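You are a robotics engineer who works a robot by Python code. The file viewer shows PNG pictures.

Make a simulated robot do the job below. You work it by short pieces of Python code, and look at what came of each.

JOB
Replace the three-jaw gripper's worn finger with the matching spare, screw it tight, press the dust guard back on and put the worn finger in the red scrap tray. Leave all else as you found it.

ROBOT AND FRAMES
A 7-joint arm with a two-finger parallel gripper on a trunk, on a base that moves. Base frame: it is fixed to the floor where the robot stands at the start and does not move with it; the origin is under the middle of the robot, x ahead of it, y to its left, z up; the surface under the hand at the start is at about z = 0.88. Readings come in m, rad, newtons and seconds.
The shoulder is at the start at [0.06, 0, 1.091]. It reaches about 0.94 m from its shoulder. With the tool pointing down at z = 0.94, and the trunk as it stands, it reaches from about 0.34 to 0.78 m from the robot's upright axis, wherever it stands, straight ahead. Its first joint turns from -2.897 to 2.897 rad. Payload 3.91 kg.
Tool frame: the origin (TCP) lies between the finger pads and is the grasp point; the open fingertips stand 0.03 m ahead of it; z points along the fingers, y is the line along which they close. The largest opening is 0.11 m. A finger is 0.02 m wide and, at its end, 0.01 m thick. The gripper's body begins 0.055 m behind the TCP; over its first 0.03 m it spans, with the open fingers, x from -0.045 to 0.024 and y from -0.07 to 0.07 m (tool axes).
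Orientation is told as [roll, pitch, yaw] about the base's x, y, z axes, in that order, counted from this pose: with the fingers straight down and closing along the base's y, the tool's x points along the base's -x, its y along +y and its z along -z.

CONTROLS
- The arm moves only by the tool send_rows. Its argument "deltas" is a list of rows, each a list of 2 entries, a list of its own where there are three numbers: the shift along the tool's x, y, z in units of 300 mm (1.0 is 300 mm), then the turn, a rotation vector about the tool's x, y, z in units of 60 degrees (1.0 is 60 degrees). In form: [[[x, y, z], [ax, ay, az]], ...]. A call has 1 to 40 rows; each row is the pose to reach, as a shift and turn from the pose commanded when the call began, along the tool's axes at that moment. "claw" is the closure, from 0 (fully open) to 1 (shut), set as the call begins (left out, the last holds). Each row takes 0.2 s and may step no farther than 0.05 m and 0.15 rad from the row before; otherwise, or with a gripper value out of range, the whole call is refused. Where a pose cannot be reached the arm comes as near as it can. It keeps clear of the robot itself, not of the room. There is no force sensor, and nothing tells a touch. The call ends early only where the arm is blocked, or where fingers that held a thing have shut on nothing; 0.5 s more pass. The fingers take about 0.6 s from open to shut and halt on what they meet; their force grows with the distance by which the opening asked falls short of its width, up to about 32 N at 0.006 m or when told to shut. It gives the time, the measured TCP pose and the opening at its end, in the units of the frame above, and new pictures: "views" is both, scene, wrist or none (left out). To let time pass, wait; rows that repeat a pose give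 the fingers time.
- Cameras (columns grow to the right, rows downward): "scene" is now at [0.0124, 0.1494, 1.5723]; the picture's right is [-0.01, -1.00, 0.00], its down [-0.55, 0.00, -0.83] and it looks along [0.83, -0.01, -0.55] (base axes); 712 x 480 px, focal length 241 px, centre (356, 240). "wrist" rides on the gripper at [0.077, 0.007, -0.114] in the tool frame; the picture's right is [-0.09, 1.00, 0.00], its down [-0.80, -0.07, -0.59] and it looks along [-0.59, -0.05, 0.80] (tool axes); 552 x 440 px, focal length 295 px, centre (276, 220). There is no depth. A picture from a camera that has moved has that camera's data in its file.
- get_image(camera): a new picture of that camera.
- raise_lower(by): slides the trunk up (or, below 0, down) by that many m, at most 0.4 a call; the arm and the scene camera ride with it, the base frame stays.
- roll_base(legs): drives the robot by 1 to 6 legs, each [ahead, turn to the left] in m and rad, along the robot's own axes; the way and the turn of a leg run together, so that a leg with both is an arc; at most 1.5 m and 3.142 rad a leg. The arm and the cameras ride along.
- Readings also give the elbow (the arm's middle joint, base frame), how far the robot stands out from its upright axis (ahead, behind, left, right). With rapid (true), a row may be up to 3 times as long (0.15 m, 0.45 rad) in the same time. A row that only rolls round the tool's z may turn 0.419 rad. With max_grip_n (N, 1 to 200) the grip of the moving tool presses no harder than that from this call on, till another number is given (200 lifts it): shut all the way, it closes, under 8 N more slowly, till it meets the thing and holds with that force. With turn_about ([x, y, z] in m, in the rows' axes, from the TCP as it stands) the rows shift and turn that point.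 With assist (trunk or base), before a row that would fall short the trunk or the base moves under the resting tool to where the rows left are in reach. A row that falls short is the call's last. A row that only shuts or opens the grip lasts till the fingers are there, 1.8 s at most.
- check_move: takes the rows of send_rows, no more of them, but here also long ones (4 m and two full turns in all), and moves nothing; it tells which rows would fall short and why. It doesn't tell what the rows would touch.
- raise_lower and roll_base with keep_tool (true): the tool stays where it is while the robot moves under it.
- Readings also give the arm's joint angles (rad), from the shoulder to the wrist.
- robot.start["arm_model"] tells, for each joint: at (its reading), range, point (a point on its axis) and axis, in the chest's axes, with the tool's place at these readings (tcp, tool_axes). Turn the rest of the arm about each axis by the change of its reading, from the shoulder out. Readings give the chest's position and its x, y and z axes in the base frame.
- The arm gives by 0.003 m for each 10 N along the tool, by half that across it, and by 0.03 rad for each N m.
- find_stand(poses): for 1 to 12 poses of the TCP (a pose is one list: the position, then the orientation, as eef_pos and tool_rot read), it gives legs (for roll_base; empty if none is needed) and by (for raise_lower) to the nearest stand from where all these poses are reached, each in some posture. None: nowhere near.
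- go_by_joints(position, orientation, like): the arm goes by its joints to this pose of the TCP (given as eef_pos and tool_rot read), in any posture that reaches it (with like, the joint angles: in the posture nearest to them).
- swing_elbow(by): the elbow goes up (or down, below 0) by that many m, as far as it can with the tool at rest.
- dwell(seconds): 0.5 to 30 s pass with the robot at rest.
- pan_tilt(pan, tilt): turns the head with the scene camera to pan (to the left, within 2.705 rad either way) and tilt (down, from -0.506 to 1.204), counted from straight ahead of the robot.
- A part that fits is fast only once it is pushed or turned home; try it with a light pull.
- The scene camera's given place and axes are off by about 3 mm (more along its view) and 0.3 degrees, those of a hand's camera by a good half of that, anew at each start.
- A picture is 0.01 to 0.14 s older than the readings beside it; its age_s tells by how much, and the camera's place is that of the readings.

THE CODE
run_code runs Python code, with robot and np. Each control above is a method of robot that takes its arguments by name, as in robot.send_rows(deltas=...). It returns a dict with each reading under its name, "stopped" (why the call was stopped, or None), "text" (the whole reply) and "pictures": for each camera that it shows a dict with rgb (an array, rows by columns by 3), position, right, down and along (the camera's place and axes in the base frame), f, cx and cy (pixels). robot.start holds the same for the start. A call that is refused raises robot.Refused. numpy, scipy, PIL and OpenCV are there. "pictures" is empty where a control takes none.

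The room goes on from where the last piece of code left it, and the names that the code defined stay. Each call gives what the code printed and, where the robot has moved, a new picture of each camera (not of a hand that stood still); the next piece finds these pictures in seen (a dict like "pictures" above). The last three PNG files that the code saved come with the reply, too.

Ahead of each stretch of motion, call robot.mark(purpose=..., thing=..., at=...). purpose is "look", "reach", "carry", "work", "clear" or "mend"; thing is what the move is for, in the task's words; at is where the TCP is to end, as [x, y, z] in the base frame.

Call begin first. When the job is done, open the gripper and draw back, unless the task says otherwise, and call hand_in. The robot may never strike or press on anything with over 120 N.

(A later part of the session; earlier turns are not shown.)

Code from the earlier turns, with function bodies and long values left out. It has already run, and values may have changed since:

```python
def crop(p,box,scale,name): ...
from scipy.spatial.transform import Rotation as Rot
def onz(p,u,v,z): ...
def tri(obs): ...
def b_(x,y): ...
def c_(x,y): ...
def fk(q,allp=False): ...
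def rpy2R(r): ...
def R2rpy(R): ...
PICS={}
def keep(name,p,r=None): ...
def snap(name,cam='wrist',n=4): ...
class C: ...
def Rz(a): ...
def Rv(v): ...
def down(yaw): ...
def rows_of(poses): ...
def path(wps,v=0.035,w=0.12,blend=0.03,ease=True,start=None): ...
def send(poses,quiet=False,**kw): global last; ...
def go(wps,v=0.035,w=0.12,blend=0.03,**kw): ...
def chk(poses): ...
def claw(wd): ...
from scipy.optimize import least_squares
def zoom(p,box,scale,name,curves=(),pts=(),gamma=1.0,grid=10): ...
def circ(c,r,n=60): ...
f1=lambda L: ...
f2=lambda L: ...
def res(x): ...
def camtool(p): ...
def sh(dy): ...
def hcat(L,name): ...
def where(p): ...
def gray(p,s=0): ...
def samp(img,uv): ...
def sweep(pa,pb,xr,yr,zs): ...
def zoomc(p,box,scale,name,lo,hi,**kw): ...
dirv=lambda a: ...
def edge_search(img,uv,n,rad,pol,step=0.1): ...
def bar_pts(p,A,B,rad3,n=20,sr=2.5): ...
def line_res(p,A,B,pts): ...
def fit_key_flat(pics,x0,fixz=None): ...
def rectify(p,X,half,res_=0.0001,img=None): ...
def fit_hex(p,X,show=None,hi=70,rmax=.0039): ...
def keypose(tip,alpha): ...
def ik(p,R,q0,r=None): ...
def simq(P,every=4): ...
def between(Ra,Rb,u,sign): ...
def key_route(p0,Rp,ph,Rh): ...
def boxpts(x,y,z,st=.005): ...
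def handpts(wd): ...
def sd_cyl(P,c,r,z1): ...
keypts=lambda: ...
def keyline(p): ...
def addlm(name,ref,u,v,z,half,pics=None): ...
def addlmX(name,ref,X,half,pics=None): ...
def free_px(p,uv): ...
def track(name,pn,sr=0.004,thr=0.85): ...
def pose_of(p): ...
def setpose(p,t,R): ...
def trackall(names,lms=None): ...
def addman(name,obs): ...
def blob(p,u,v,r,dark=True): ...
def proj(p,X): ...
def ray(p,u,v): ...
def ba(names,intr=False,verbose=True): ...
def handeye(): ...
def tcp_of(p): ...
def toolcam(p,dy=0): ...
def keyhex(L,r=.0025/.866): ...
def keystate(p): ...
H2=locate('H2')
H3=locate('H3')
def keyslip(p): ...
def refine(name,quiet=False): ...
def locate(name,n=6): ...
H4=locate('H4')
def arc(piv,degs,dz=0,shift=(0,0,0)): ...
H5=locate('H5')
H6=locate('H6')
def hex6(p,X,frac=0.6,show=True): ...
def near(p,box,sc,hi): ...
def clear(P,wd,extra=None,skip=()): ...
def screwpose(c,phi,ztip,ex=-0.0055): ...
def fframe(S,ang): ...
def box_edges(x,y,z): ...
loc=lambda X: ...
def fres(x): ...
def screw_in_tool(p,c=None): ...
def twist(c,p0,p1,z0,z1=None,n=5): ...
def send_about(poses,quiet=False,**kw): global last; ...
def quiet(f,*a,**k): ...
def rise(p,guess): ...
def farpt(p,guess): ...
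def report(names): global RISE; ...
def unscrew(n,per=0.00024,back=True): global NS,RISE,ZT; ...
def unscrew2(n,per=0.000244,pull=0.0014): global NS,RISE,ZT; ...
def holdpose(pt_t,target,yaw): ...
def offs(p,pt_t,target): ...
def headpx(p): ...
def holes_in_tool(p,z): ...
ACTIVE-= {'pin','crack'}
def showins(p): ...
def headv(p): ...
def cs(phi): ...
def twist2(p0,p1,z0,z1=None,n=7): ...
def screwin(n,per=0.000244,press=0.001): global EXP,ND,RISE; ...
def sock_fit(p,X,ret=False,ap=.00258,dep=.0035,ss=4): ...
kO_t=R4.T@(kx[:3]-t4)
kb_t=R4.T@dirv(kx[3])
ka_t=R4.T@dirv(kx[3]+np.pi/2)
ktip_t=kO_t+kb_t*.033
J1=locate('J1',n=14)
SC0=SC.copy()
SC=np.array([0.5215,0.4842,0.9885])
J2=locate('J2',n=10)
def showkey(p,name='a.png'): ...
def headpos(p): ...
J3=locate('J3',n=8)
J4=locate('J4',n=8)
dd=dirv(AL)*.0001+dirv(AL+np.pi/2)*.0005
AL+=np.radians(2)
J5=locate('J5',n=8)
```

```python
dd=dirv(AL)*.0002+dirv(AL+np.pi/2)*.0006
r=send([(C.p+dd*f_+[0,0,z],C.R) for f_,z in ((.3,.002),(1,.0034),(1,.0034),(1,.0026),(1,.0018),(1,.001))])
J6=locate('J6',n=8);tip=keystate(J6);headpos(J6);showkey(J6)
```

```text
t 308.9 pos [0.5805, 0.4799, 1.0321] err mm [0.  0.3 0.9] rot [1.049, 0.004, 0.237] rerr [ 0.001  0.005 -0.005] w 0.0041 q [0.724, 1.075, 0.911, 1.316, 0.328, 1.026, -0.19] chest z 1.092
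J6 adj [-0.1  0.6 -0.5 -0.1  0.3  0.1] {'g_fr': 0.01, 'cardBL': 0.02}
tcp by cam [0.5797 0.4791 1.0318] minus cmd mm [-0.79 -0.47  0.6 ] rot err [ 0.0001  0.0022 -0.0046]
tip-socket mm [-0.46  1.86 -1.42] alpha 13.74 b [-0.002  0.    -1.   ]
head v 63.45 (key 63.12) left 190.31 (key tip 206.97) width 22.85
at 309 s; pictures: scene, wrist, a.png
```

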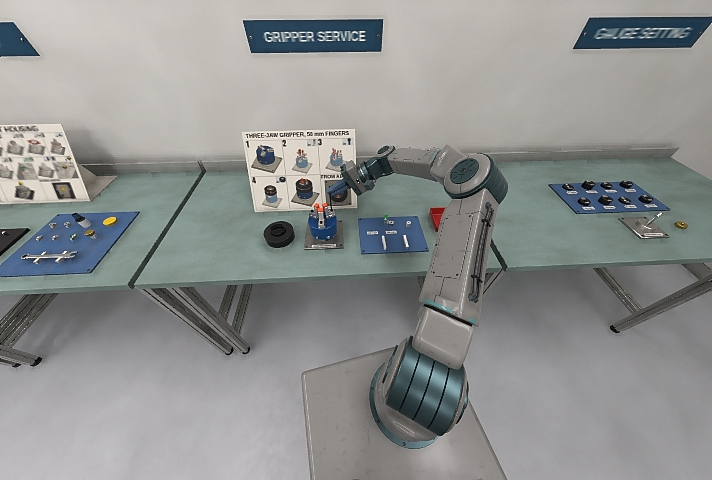

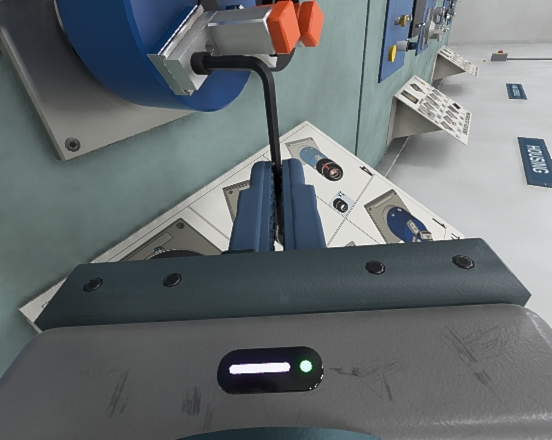

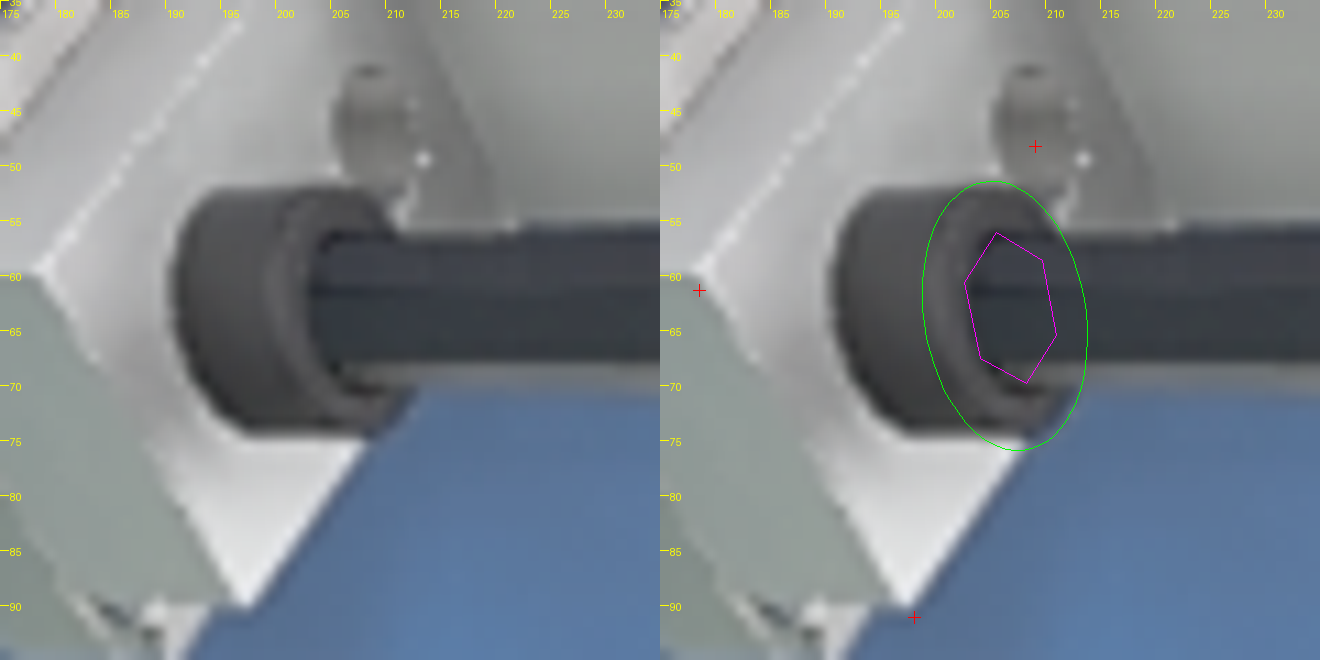

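```python
dd=dirv(AL)*.0002-dirv(AL+np.pi/2)*.0003
r=send([(C.p+dd*f_+[0,0,z],C.R) for f_,z in ((.6,-.0004),(1,-.001),(1,-.0016))])
J7=locate('J7',n=8);tip=keystate(J7);headpos(J7);showkey(J7)
```

```text
t 309.5 pos [0.5807, 0.4795, 1.0319] err mm [-0.   0.1  2.3] rot [1.051, -0.003, 0.243] rerr [ 0.005 -0.001  0.001] w 0.0042 q [0.724, 1.079, 0.913, 1.312, 0.328, 1.031, -0.197] chest z 1.0921
J7 adj [-0.5  1.1  0.2  0.4  0.6 -0.9] {'g_fr': 0.04, 'cardBL': 0.05}
tcp by cam [0.5803 0.4788 1.0315] minus cmd mm [-0.41 -0.55  1.91] rot err [0.0046 0.0017 0.0021]
tip-socket mm [ 0.17  1.35 -1.7 ] alpha 14.12 b [-0.002  0.005 -1.   ]
head v 62.65 (key 63.12) left 191.87 (key tip 206.97) width 22.80
at 310 s; pictures: scene, wrist, a.png
```

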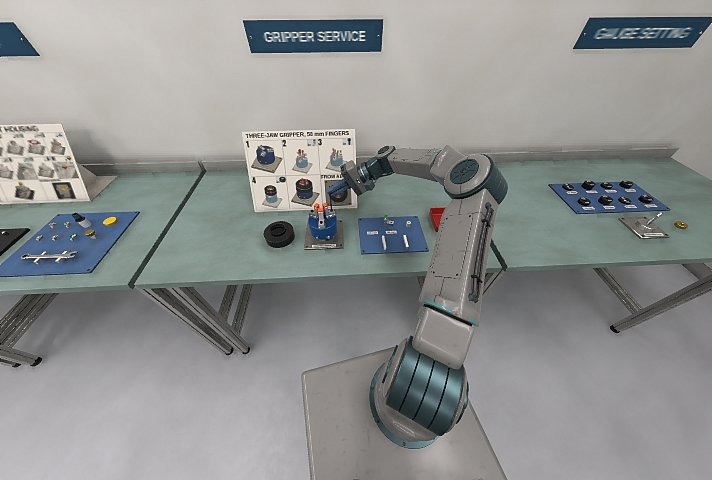

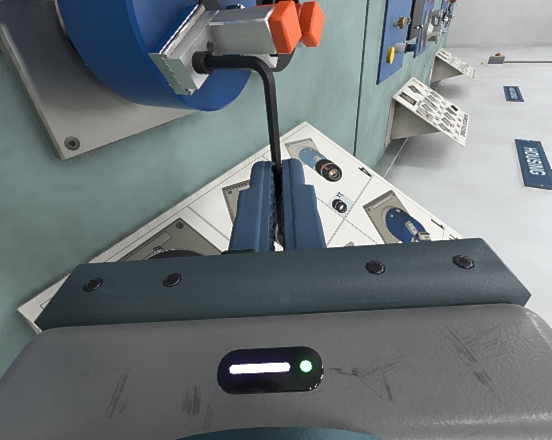

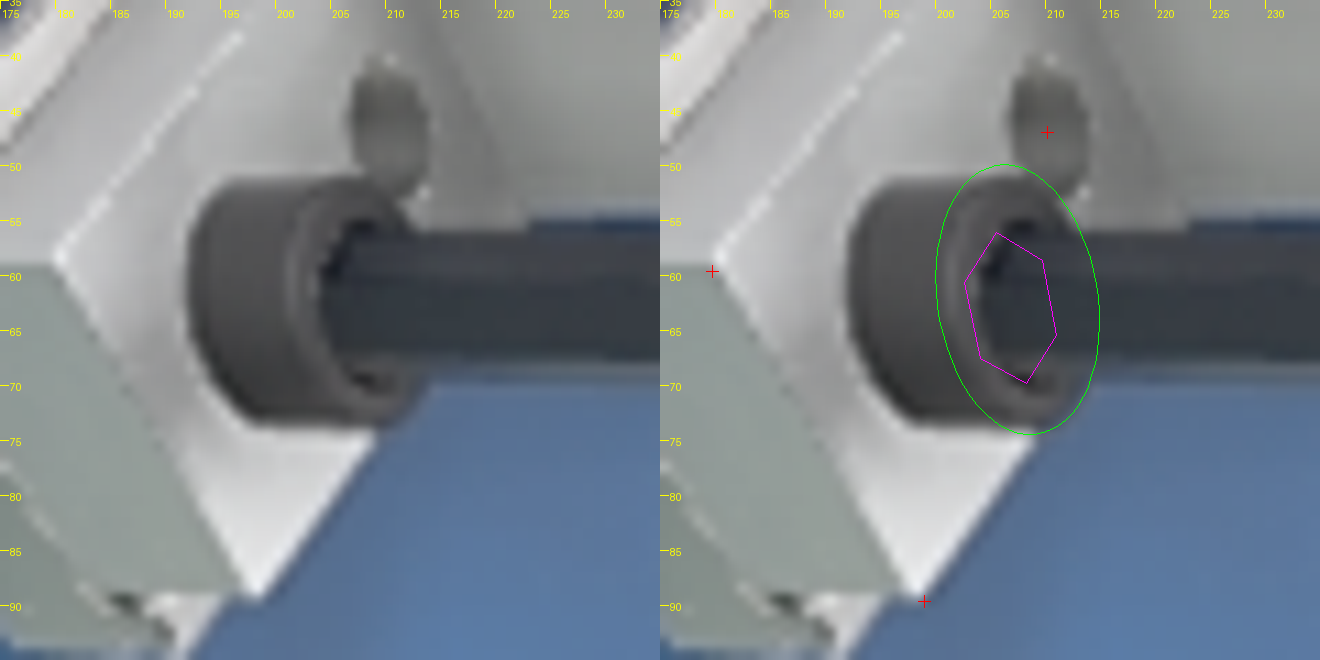

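```python
t0=C.p+C.R@ktip_t;dd=-dirv(AL+np.pi/2)*.0002
r=send([keypose(t0+dd*f_+[0,0,z],AL+np.radians(a)) for f_,z,a in ((.5,0,1.5),(1,-.0002,3.5),(1,-.0005,5.5),(1,-.0008,6.5))])
AL+=np.radians(6.5)
J8=locate('J8',n=8);tip=keystate(J8);headpos(J8);showkey(J8)
```

```text
t 310.8 pos [0.5811, 0.4862, 1.0299] err mm [-0.   0.4  1.1] rot [1.047, 0.003, 0.355] rerr [-0.001  0.004 -0.001] w 0.004 q [0.665, 1.121, 0.899, 1.197, 0.284, 1.169, -0.208] chest z 1.092
J8 adj [ 0.1 -0.6  0.7  0.1 -0.2 -0.6] {'g_fr': 0.02, 'cardBL': 0.04}
tcp by cam [0.5806 0.485  1.0293] minus cmd mm [-0.56 -0.88  0.52] rot err [-0.0029  0.0028 -0.0013]
tip-socket mm [ 0.03  0.69 -3.86] alpha 20.43 b [-0.003 -0.003 -1.   ]
head v 62.63 (key 63.12) left 196.20 (key tip 206.97) width 22.64
at 311 s; pictures: scene, wrist, a.png
```

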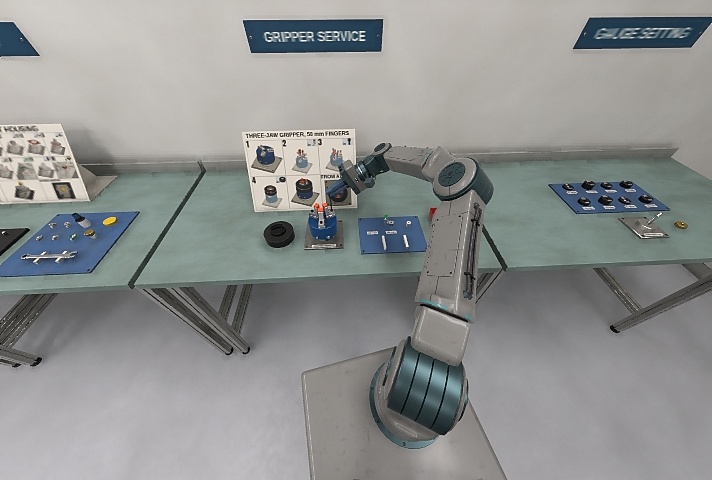

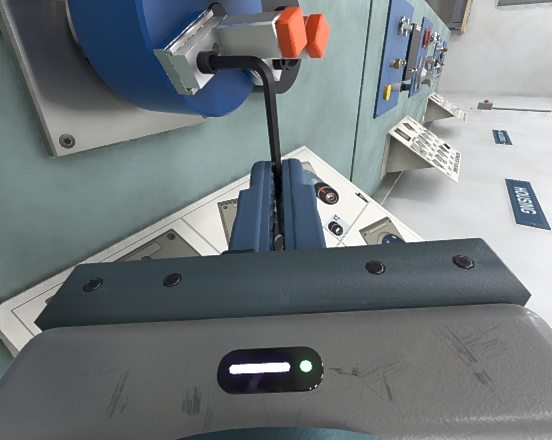

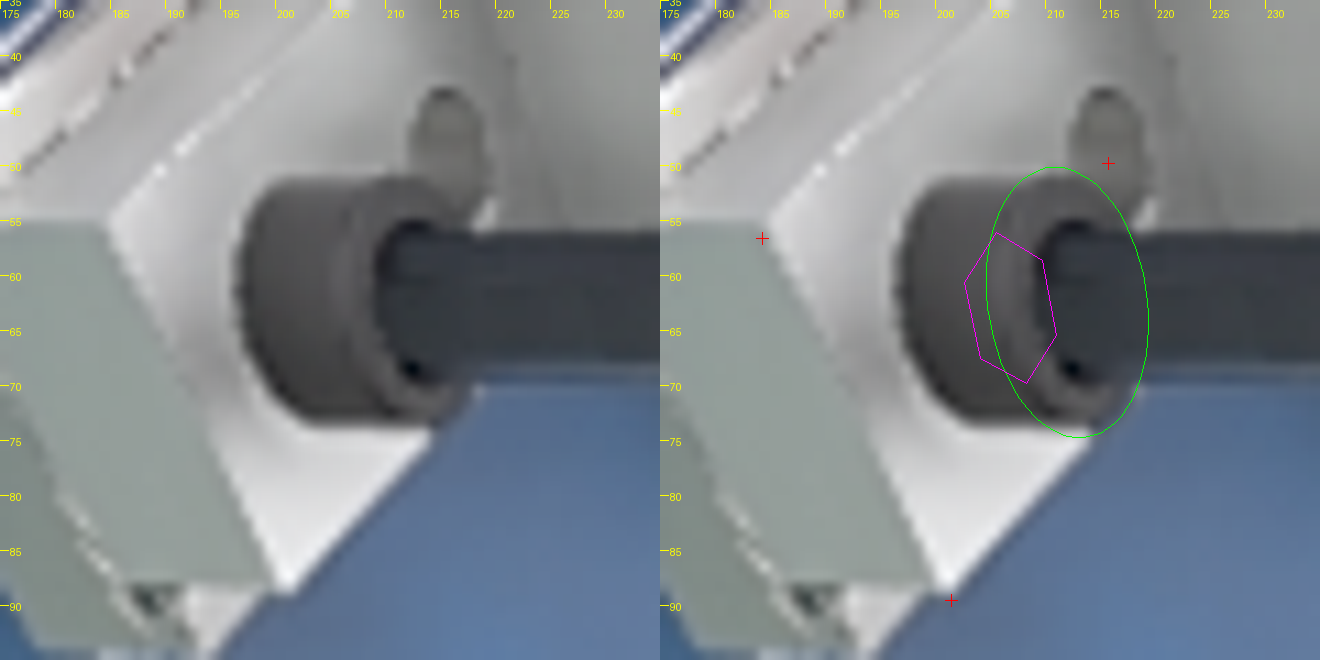

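```python
robot.mark(purpose='work',thing='screw',at=list(keypose(SC-[0,0,.004],np.radians(-10))[0]))
TT=C.p+C.R@ktip_t+[0,0,-.0004];NJ=8
def load(p):
    t,R=tcp_of(p);e=Rot.from_matrix(R@C.R.T).as_rotvec();dp=t-C.p;a=dirv(AL);h=dirv(AL+np.pi/2)
    print('  alpha cmd %.1f  yaw err %.4f roll(a) %.4f pitch %.4f | pos a %.2f h %.2f z %.2f | w %.4f'%(np.degrees(AL),e[2],e@a,e@h,dp@a*1e3,dp@h*1e3,dp[2]*1e3,p['w']),'dot',blob(p,273.7,163.5,2.7,False).round(2))
    return e[2]
def turnto(deg,step=2.5):
    global AL,NJ
    a1=np.radians(deg);n=max(2,int(np.ceil(abs(deg-np.degrees(AL))/step)))
    r=send([keypose(TT,AL+(a1-AL)*(i+1)/n) for i in range(n)],quiet=True);AL=a1;NJ+=1
    p=quiet(locate,'J%d'%NJ,n=6);keystate(p);headpos(p);return p,load(p)
load(J1);load(J8)
p,e=turnto(8,3)
if e<0.006: p,e=turnto(2,2)
showkey(p);zoom(p,(170,20,310,190),6,'b.png',gamma=.6,grid=10,curves=[keyline(p)])
```

```text
alpha cmd 20.5  yaw err -0.4411 roll(a) 0.0020 pitch -0.0001 | pos a -16.22 h -23.08 z 16.06 | w 0.0040 dot [272.29 163.74]
  alpha cmd 20.5  yaw err -0.0013 roll(a) -0.0018 pitch 0.0036 | pos a -0.83 h -0.63 z 0.52 | w 0.0040 dot [272.26 163.77]
tip-socket mm [ 0.26  1.85 -4.31] alpha 8.23 b [-0.001  0.003 -1.   ]
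head v 62.39 (key 63.12) left 195.08 (key tip 206.97) width 23.16
  alpha cmd 8.0  yaw err 0.0040 roll(a) 0.0033 pitch 0.0003 | pos a -0.32 h 0.36 z 0.56 | w 0.0044 dot [272.36 163.84]
tip-socket mm [ 1.06  3.44 -5.32] alpha 2.06 b [ 0.004  0.007 -1.   ]
head v 62.67 (key 63.12) left 193.64 (key tip 206.97) width 23.73
  alpha cmd 2.0  yaw err 0.0011 roll(a) 0.0071 pitch -0.0046 | pos a 0.23 h 1.54 z -0.26 | w 0.0044 dot [272.6  164.17]
at 313 s; pictures: scene, wrist, a.png, b.png
```

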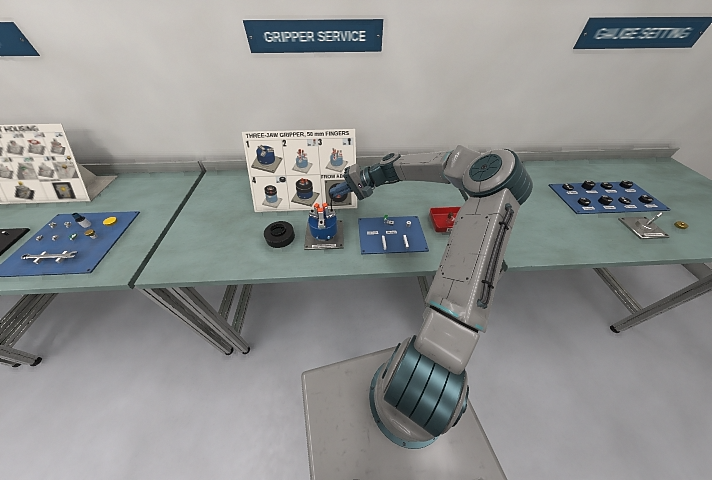

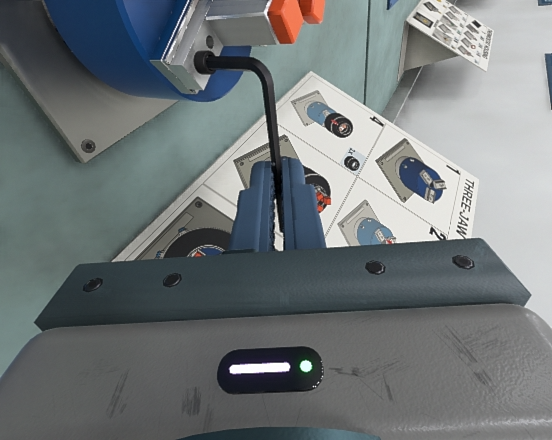

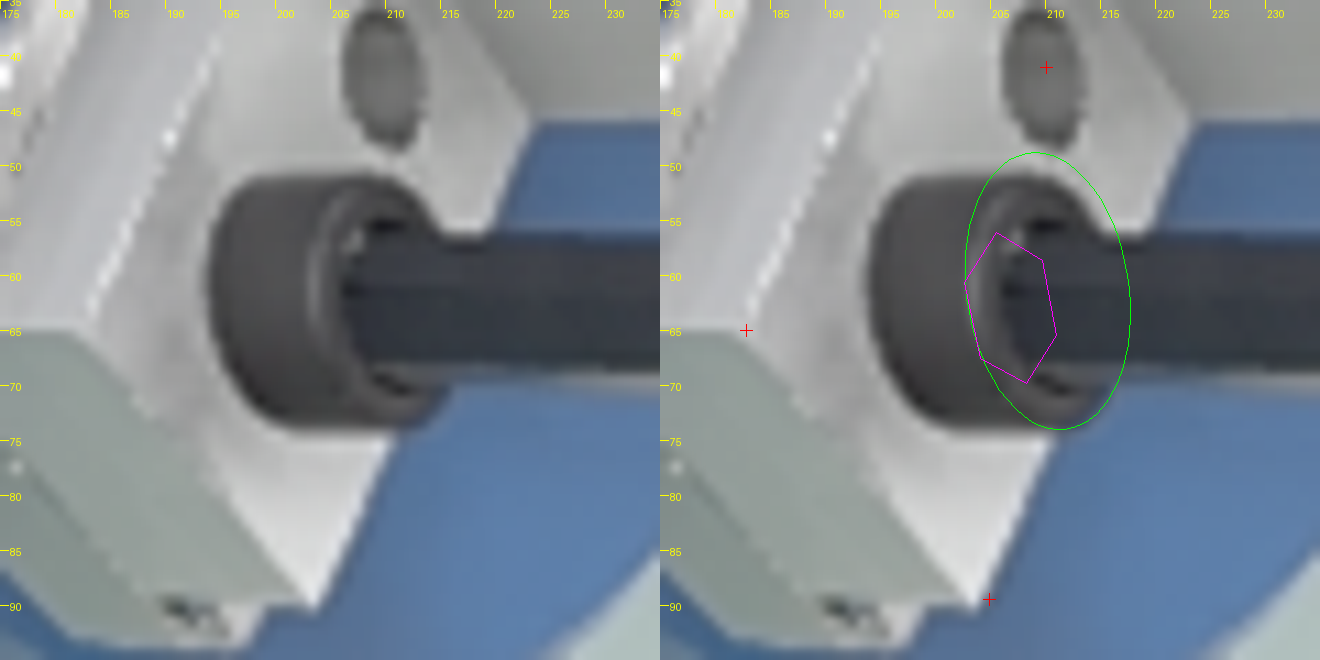

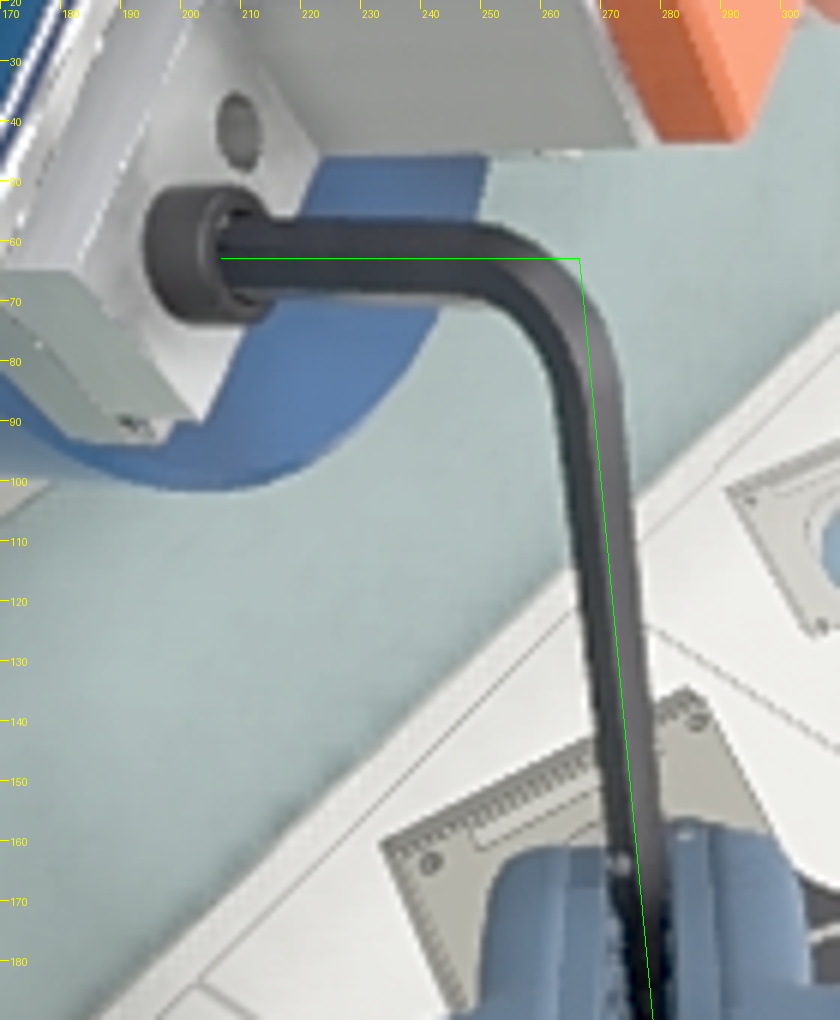

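```python
def key_world(p,x0=None,S=None,verbose=True):
    """key pose with its tip held in the socket: alpha, roll about the long leg, pitch"""
    t,R=tcp_of(p);a=R@ka_t;al=np.arctan2(a[1],a[0])
    # socket as seen in this picture
    g=gray(p,0.4);c=proj(p,SC-[0,0,.0035])
    e1,_=edge_search(g,np.array([[c[0]-1,c[1]-11],[c[0],c[1]-11]]),np.tile([0,-1.],(2,1)),3.5,1);e2,_=edge_search(g,np.array([[c[0],c[1]+11],[c[0]+1,c[1]+11]]),np.tile([0,1.],(2,1)),3.5,1)
    v=(e1[:,1].mean()+e2[:,1].mean())/2;e3,_=edge_search(g,np.array([[c[0]-10,v-2],[c[0]-10,v-1]]),np.tile([-1.,0],(2,1)),3.5,1)
    dist=np.linalg.norm(SC-p['position']);o,dv=ray(p,e3[:,0].mean()+15.7*0.16/dist,v);S=o+dv*dist
    def frame(x):
        Rk=Rz(x[0])@Rv([x[1],x[2],0]);a=Rk[:,0];up=Rk[:,2];O=S-[0,0,.002]+up*(.033-.0015);return O,a,up
    l,_=bar_pts(p,t+R@(kO_t+ka_t*.012),t+R@(kO_t+ka_t*.04),.0026,n=24,sr=3);s_,_=bar_pts(p,t+R@(kO_t+kb_t*.009),t+R@(kO_t+kb_t*.025),.0027,14,sr=2.2)
    def rs(x):
        O,a,up=frame(x);return np.r_[line_res(p,O,O+a*.05,l),line_res(p,O,O-up*.03,s_)]
    f=least_squares(rs,[al,0,0],loss='soft_l1',f_scale=.2,x_scale=.01);O,a,up=frame(f.x)
    print('key alpha %.1f (hand %.1f) roll %.1f pitch %.1f'%(*np.degrees([f.x[0],al]),*np.degrees(f.x[1:])),'grip point in tool',(R.T@(O+a*.055-t)*1e3).round(1),'res',np.median(np.abs(f.fun)).round(2))
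    return f.x
for k in ['H4','H5','H6','H7','J8','J9','J10']: print(k,end=' ');key_world(PICS[k])
hcat([zoom(PICS[k],(245,150,315,255),6.3,None,gamma=.6) for k in ['J8','J9','J10']],'a.png')
```

```text
H4 key alpha -49.0 (hand -48.8) roll -2.7 pitch 0.4 grip point in tool [-0.5 -0.1 24.5] res 0.19
H5 key alpha -37.1 (hand -37.0) roll -0.4 pitch -0.8 grip point in tool [-0.2  0.5 23.1] res 0.15
H6 key alpha -22.0 (hand -18.8) roll -1.0 pitch -1.9 grip point in tool [ 0.3  0.2 21.4] res 0.2
H7 key alpha 33.8 (hand 38.0) roll -4.6 pitch -1.9 grip point in tool [-0.1  0.1 22.1] res 0.25
J8 key alpha 19.5 (hand 20.4) roll -0.8 pitch -0.4 grip point in tool [ 0.9  0.2 22.3] res 0.09
J9 key alpha 8.6 (hand 8.2) roll -0.6 pitch 0.0 grip point in tool [ 0.9  0.2 22.5] res 0.09
J10 key alpha 3.6 (hand 2.1) roll 0.3 pitch -0.1 grip point in tool [ 1.   0.3 21.3] res 0.09
at 313 s; pictures: a.png
```

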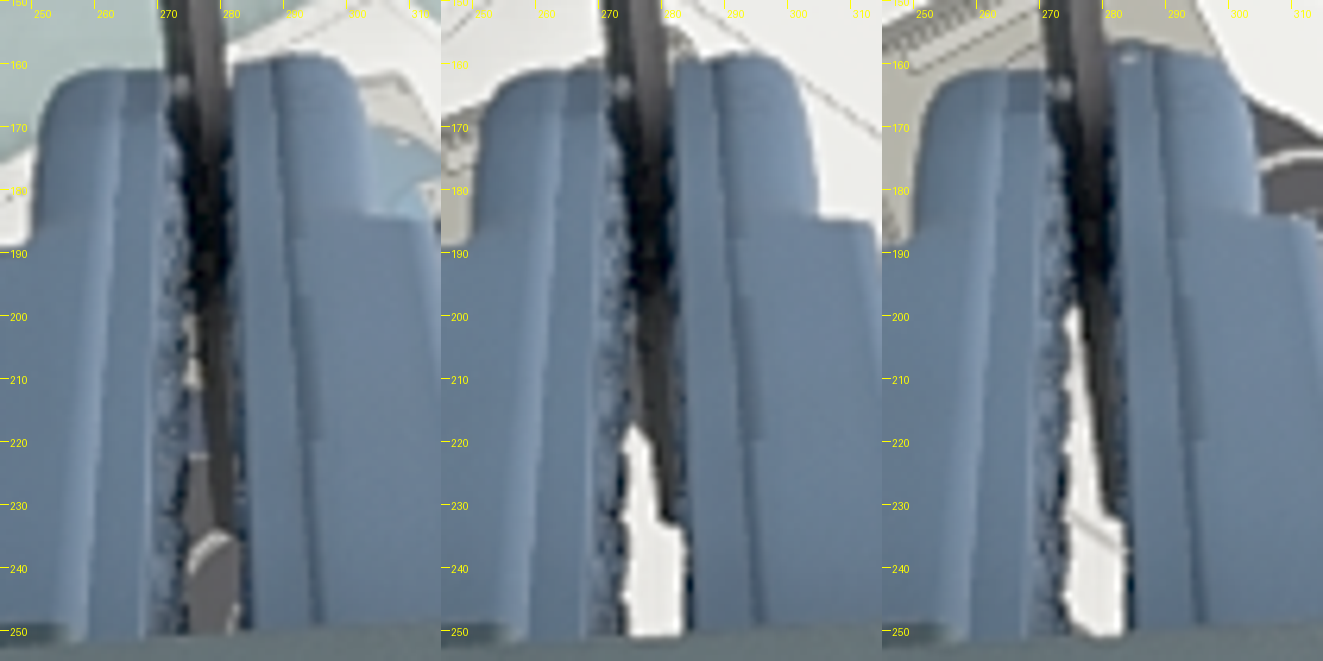

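```python
p,e=turnto(-3,1.7);key_world(p)
hcat([zoom(PICS[k],(180,40,310,250),3.4,None,gamma=.6,curves=[keyline(PICS[k])]) for k in ['J8','J10','J11']],'a.png')
hcat([zoom(PICS[k],(265,215,295,250),9,None,gamma=.7,grid=5) for k in ['H1','H5','H6','J10','J11']],'b.png')
```

```text
tip-socket mm [ 1.23  3.64 -5.51] alpha -2.6 b [ 0.007  0.001 -1.   ]
head v 62.57 (key 63.12) left 193.29 (key tip 206.97) width 23.77
  alpha cmd -3.0  yaw err 0.0071 roll(a) 0.0014 pitch -0.0070 | pos a 0.24 h 2.37 z -0.20 | w 0.0044 dot [272.54 164.28]
key alpha -0.5 (hand -2.6) roll -0.2 pitch 0.2 grip point in tool [ 0.9  0.2 21.6] res 0.11
at 314 s; pictures: scene, wrist, a.png, b.png
```

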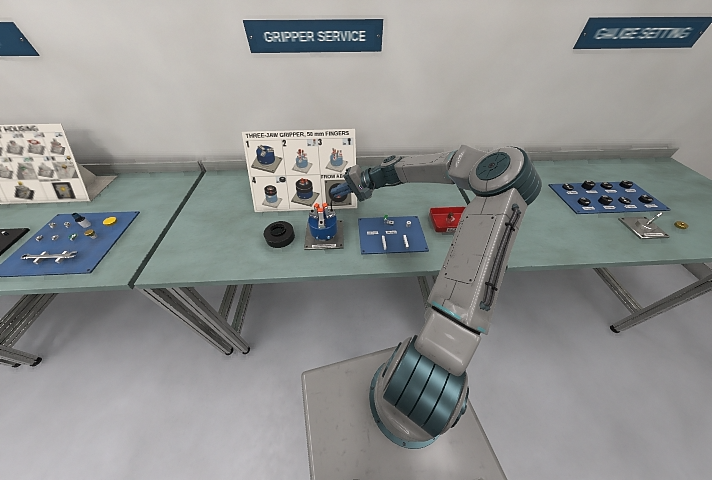

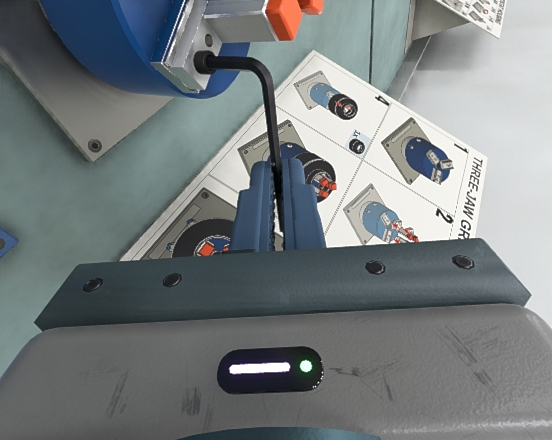

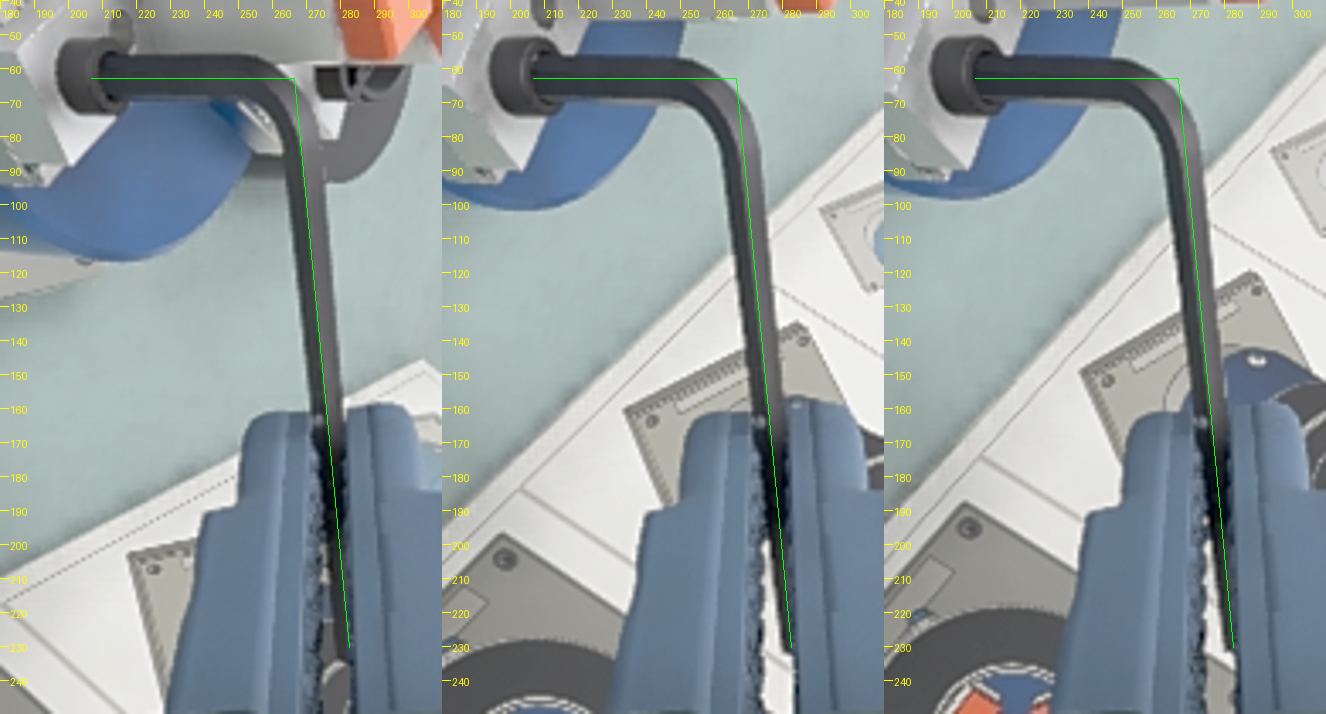

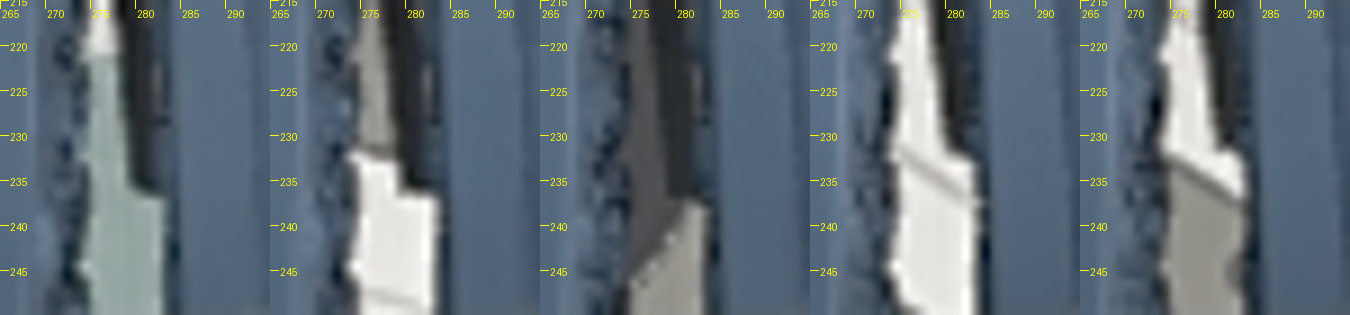

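```python
p,e=turnto(-7,1.4);key_world(p)
hcat([zoom(PICS[k],(180,40,310,250),3.4,None,gamma=.6,curves=[keyline(PICS[k])]) for k in ['J10','J11','J12']],'a.png')
hcat([zoom(PICS[k],(265,215,295,250),9,None,gamma=.7,grid=5) for k in ['J8','J9','J10','J11','J12']],'b.png')
```

```text
tip-socket mm [ 1.44  3.98 -5.5 ] alpha -6.85 b [ 0.008  0.006 -1.   ]
head v 62.71 (key 63.12) left 193.06 (key tip 206.97) width 23.70
  alpha cmd -7.0  yaw err 0.0026 roll(a) 0.0072 pitch -0.0068 | pos a 0.19 h 2.25 z -0.33 | w 0.0044 dot [272.53 164.4 ]
key alpha -4.3 (hand -6.9) roll -0.0 pitch 0.6 grip point in tool [ 0.7  0.1 22. ] res 0.14
at 315 s; pictures: scene, wrist, a.png, b.png
```

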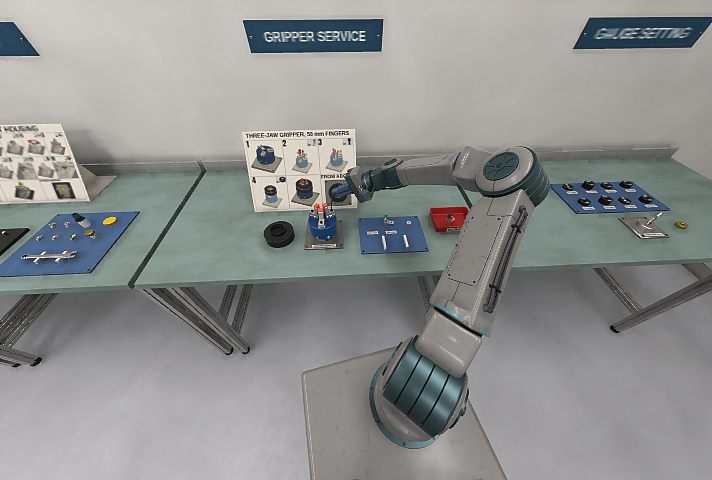

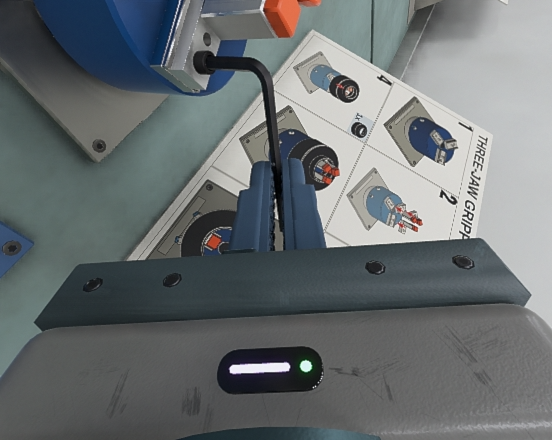

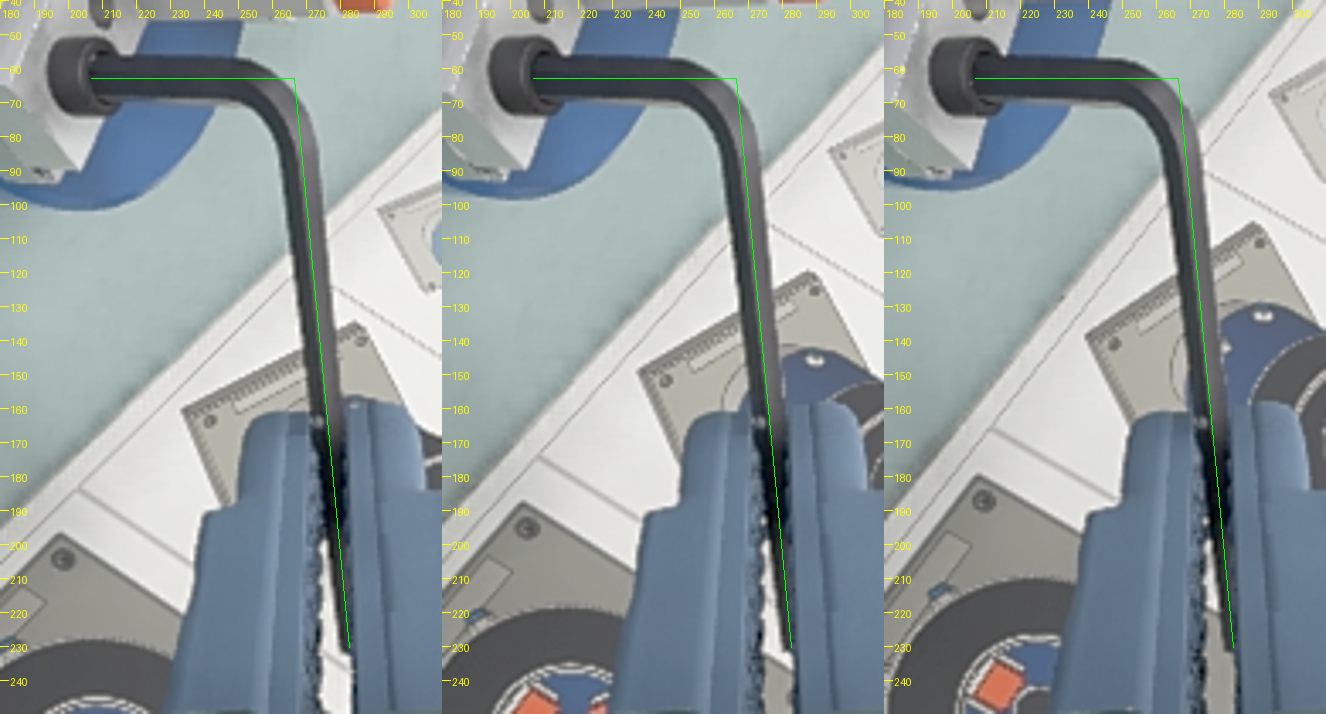

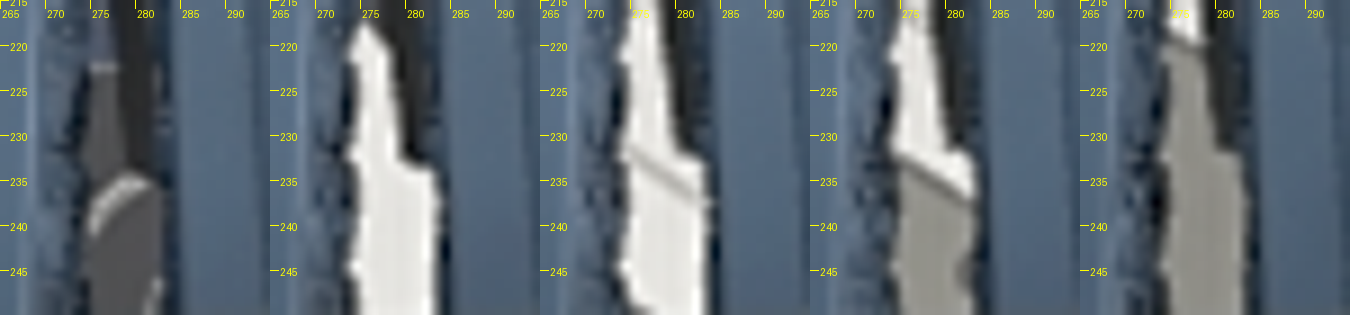

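```python
p,e=turnto(-17,2);key_world(p)
hcat([zoom(PICS[k],(180,40,310,250),3.4,None,gamma=.6,curves=[keyline(PICS[k])]) for k in ['J12','J13']]+[zoom(p,(185,45,225,85),11,None,gamma=.5)],'a.png')
hcat([zoom(PICS[k],(265,215,295,250),9,None,gamma=.7,grid=5) for k in ['J9','J10','J11','J12','J13']],'b.png')
```

```text
tip-socket mm [ 2.16  4.05 -5.27] alpha -16.87 b [ 0.015  0.003 -1.   ]
head v 62.83 (key 63.12) left 192.09 (key tip 206.97) width 24.02
  alpha cmd -17.0  yaw err 0.0022 roll(a) 0.0078 pitch -0.0136 | pos a 0.11 h 2.52 z 0.26 | w 0.0044 dot [272.55 164.38]
key alpha -12.6 (hand -16.9) roll -0.1 pitch 0.6 grip point in tool [ 0.6  0.2 23.4] res 0.1
at 316 s; pictures: scene, wrist, a.png, b.png
```

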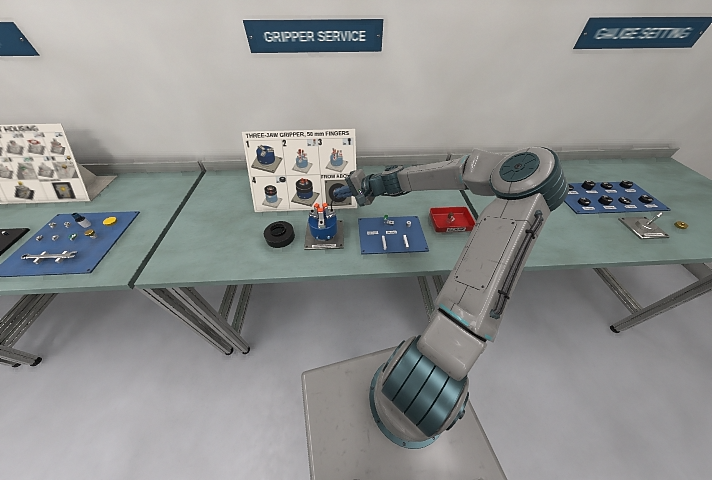

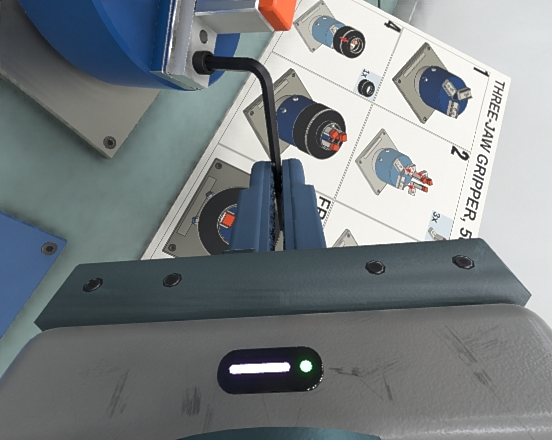

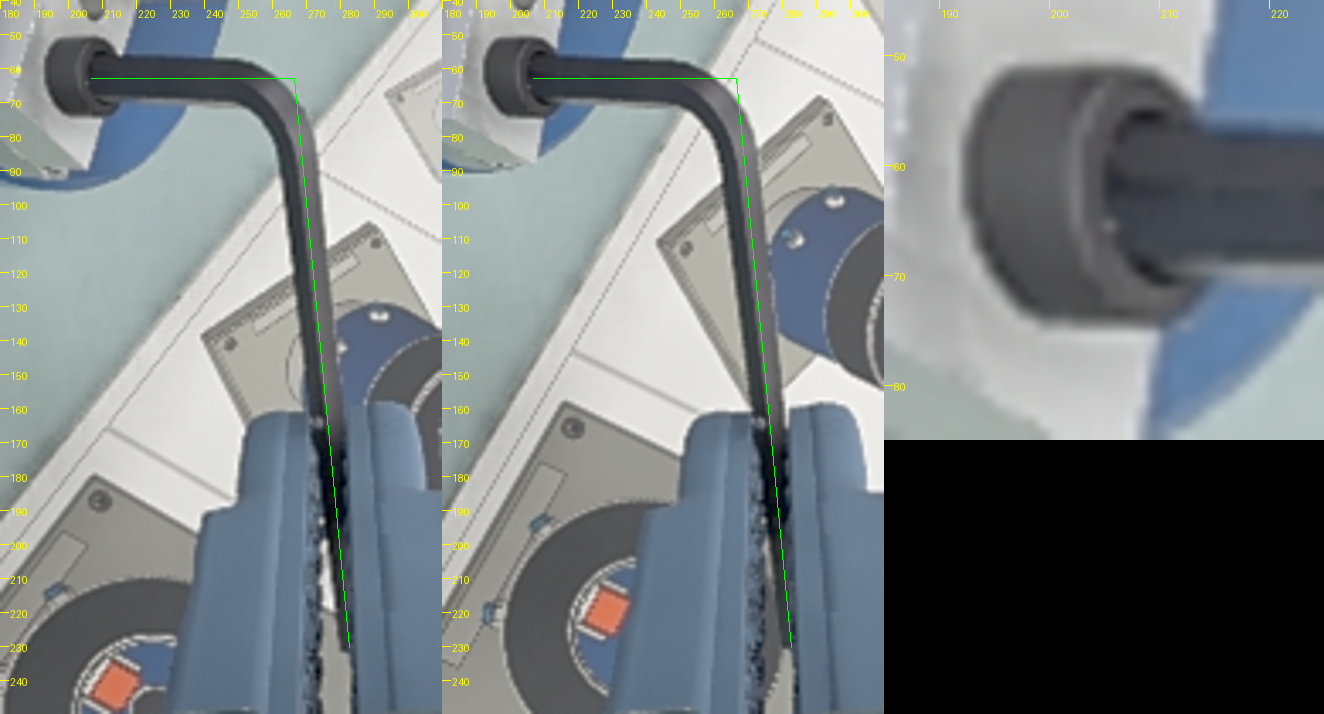

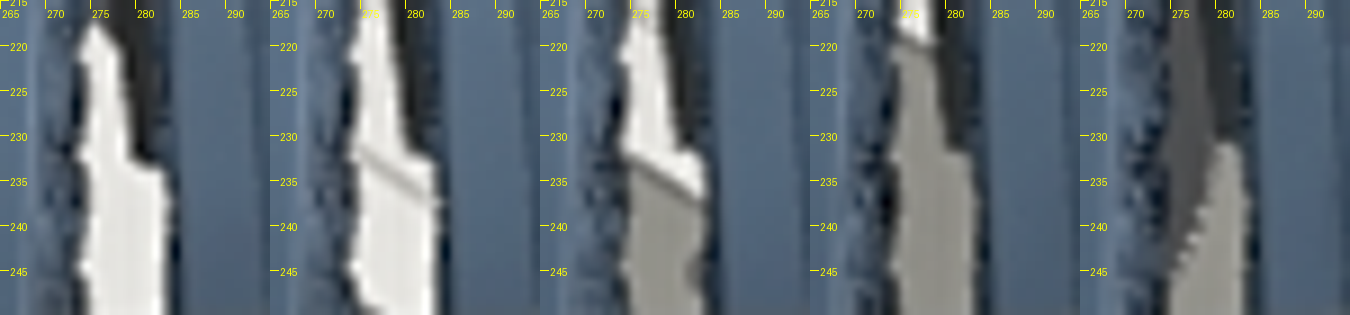

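```python
SCk=SC.copy();SC=SC0.copy();ACTIVE-={'pin'}
def meas(k,g): return farpt(refine(k,quiet=True),g*1e-3)*1e3
outb=[(n,meas('Ub%d'%n,.4+.244*n)) for n in range(2,20)]+[(1,meas('F4',.7)),(0,meas('F2',.4))]
outa=[(n,meas('Ua%d'%n,-.4+.244*n)) for n in range(2,20)]
inb=[(n,meas('Db%d'%n,4.95-.244*n)) for n in range(1,20)]
ina=[(n-1,meas('Da%d'%n,4.2-.244*n)) for n in range(1,20)]+[(19,meas('E0',-.7))]
for nm,L in dict(outb=outb,outa=outa,inb=inb,ina=ina).items():
    L=np.array(L);c=np.polyfit(L[:,0],L[:,1],1);print(nm,c,'sd',np.std(L[:,1]-np.polyval(c,L[:,0])).round(2),'at 19',np.polyval(c,19).round(2))
print([round(meas(k,0),2) for k in ['E1','E3','E4']],meas('E2',-1))
SC=SCk;ACTIVE.add('pin')
hcat([zoom(H6,(160,25,235,100),9,None,gamma=.6),zoom(PICS['J13'],(155,23,230,98),9,None,gamma=.6)],'a.png')
hcat([zoomc(PICS[k],(198,50,220,76),12,None,0,90,grid=0) for k in ['J8','J10','J11','J12','J13']],'b.png')
```

```text
outb [0.2488 0.2955] sd 0.16 at 19 5.02
outa [ 0.2448 -0.6741] sd 0.14 at 19 3.98
inb [-0.2442  4.9255] sd 0.11 at 19 0.29
ina [-0.2461  3.9397] sd 0.13 at 19 -0.74
[np.float64(0.05), np.float64(0.12), np.float64(0.06)] -1.102746630822437
at 316 s; pictures: a.png, b.png
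```

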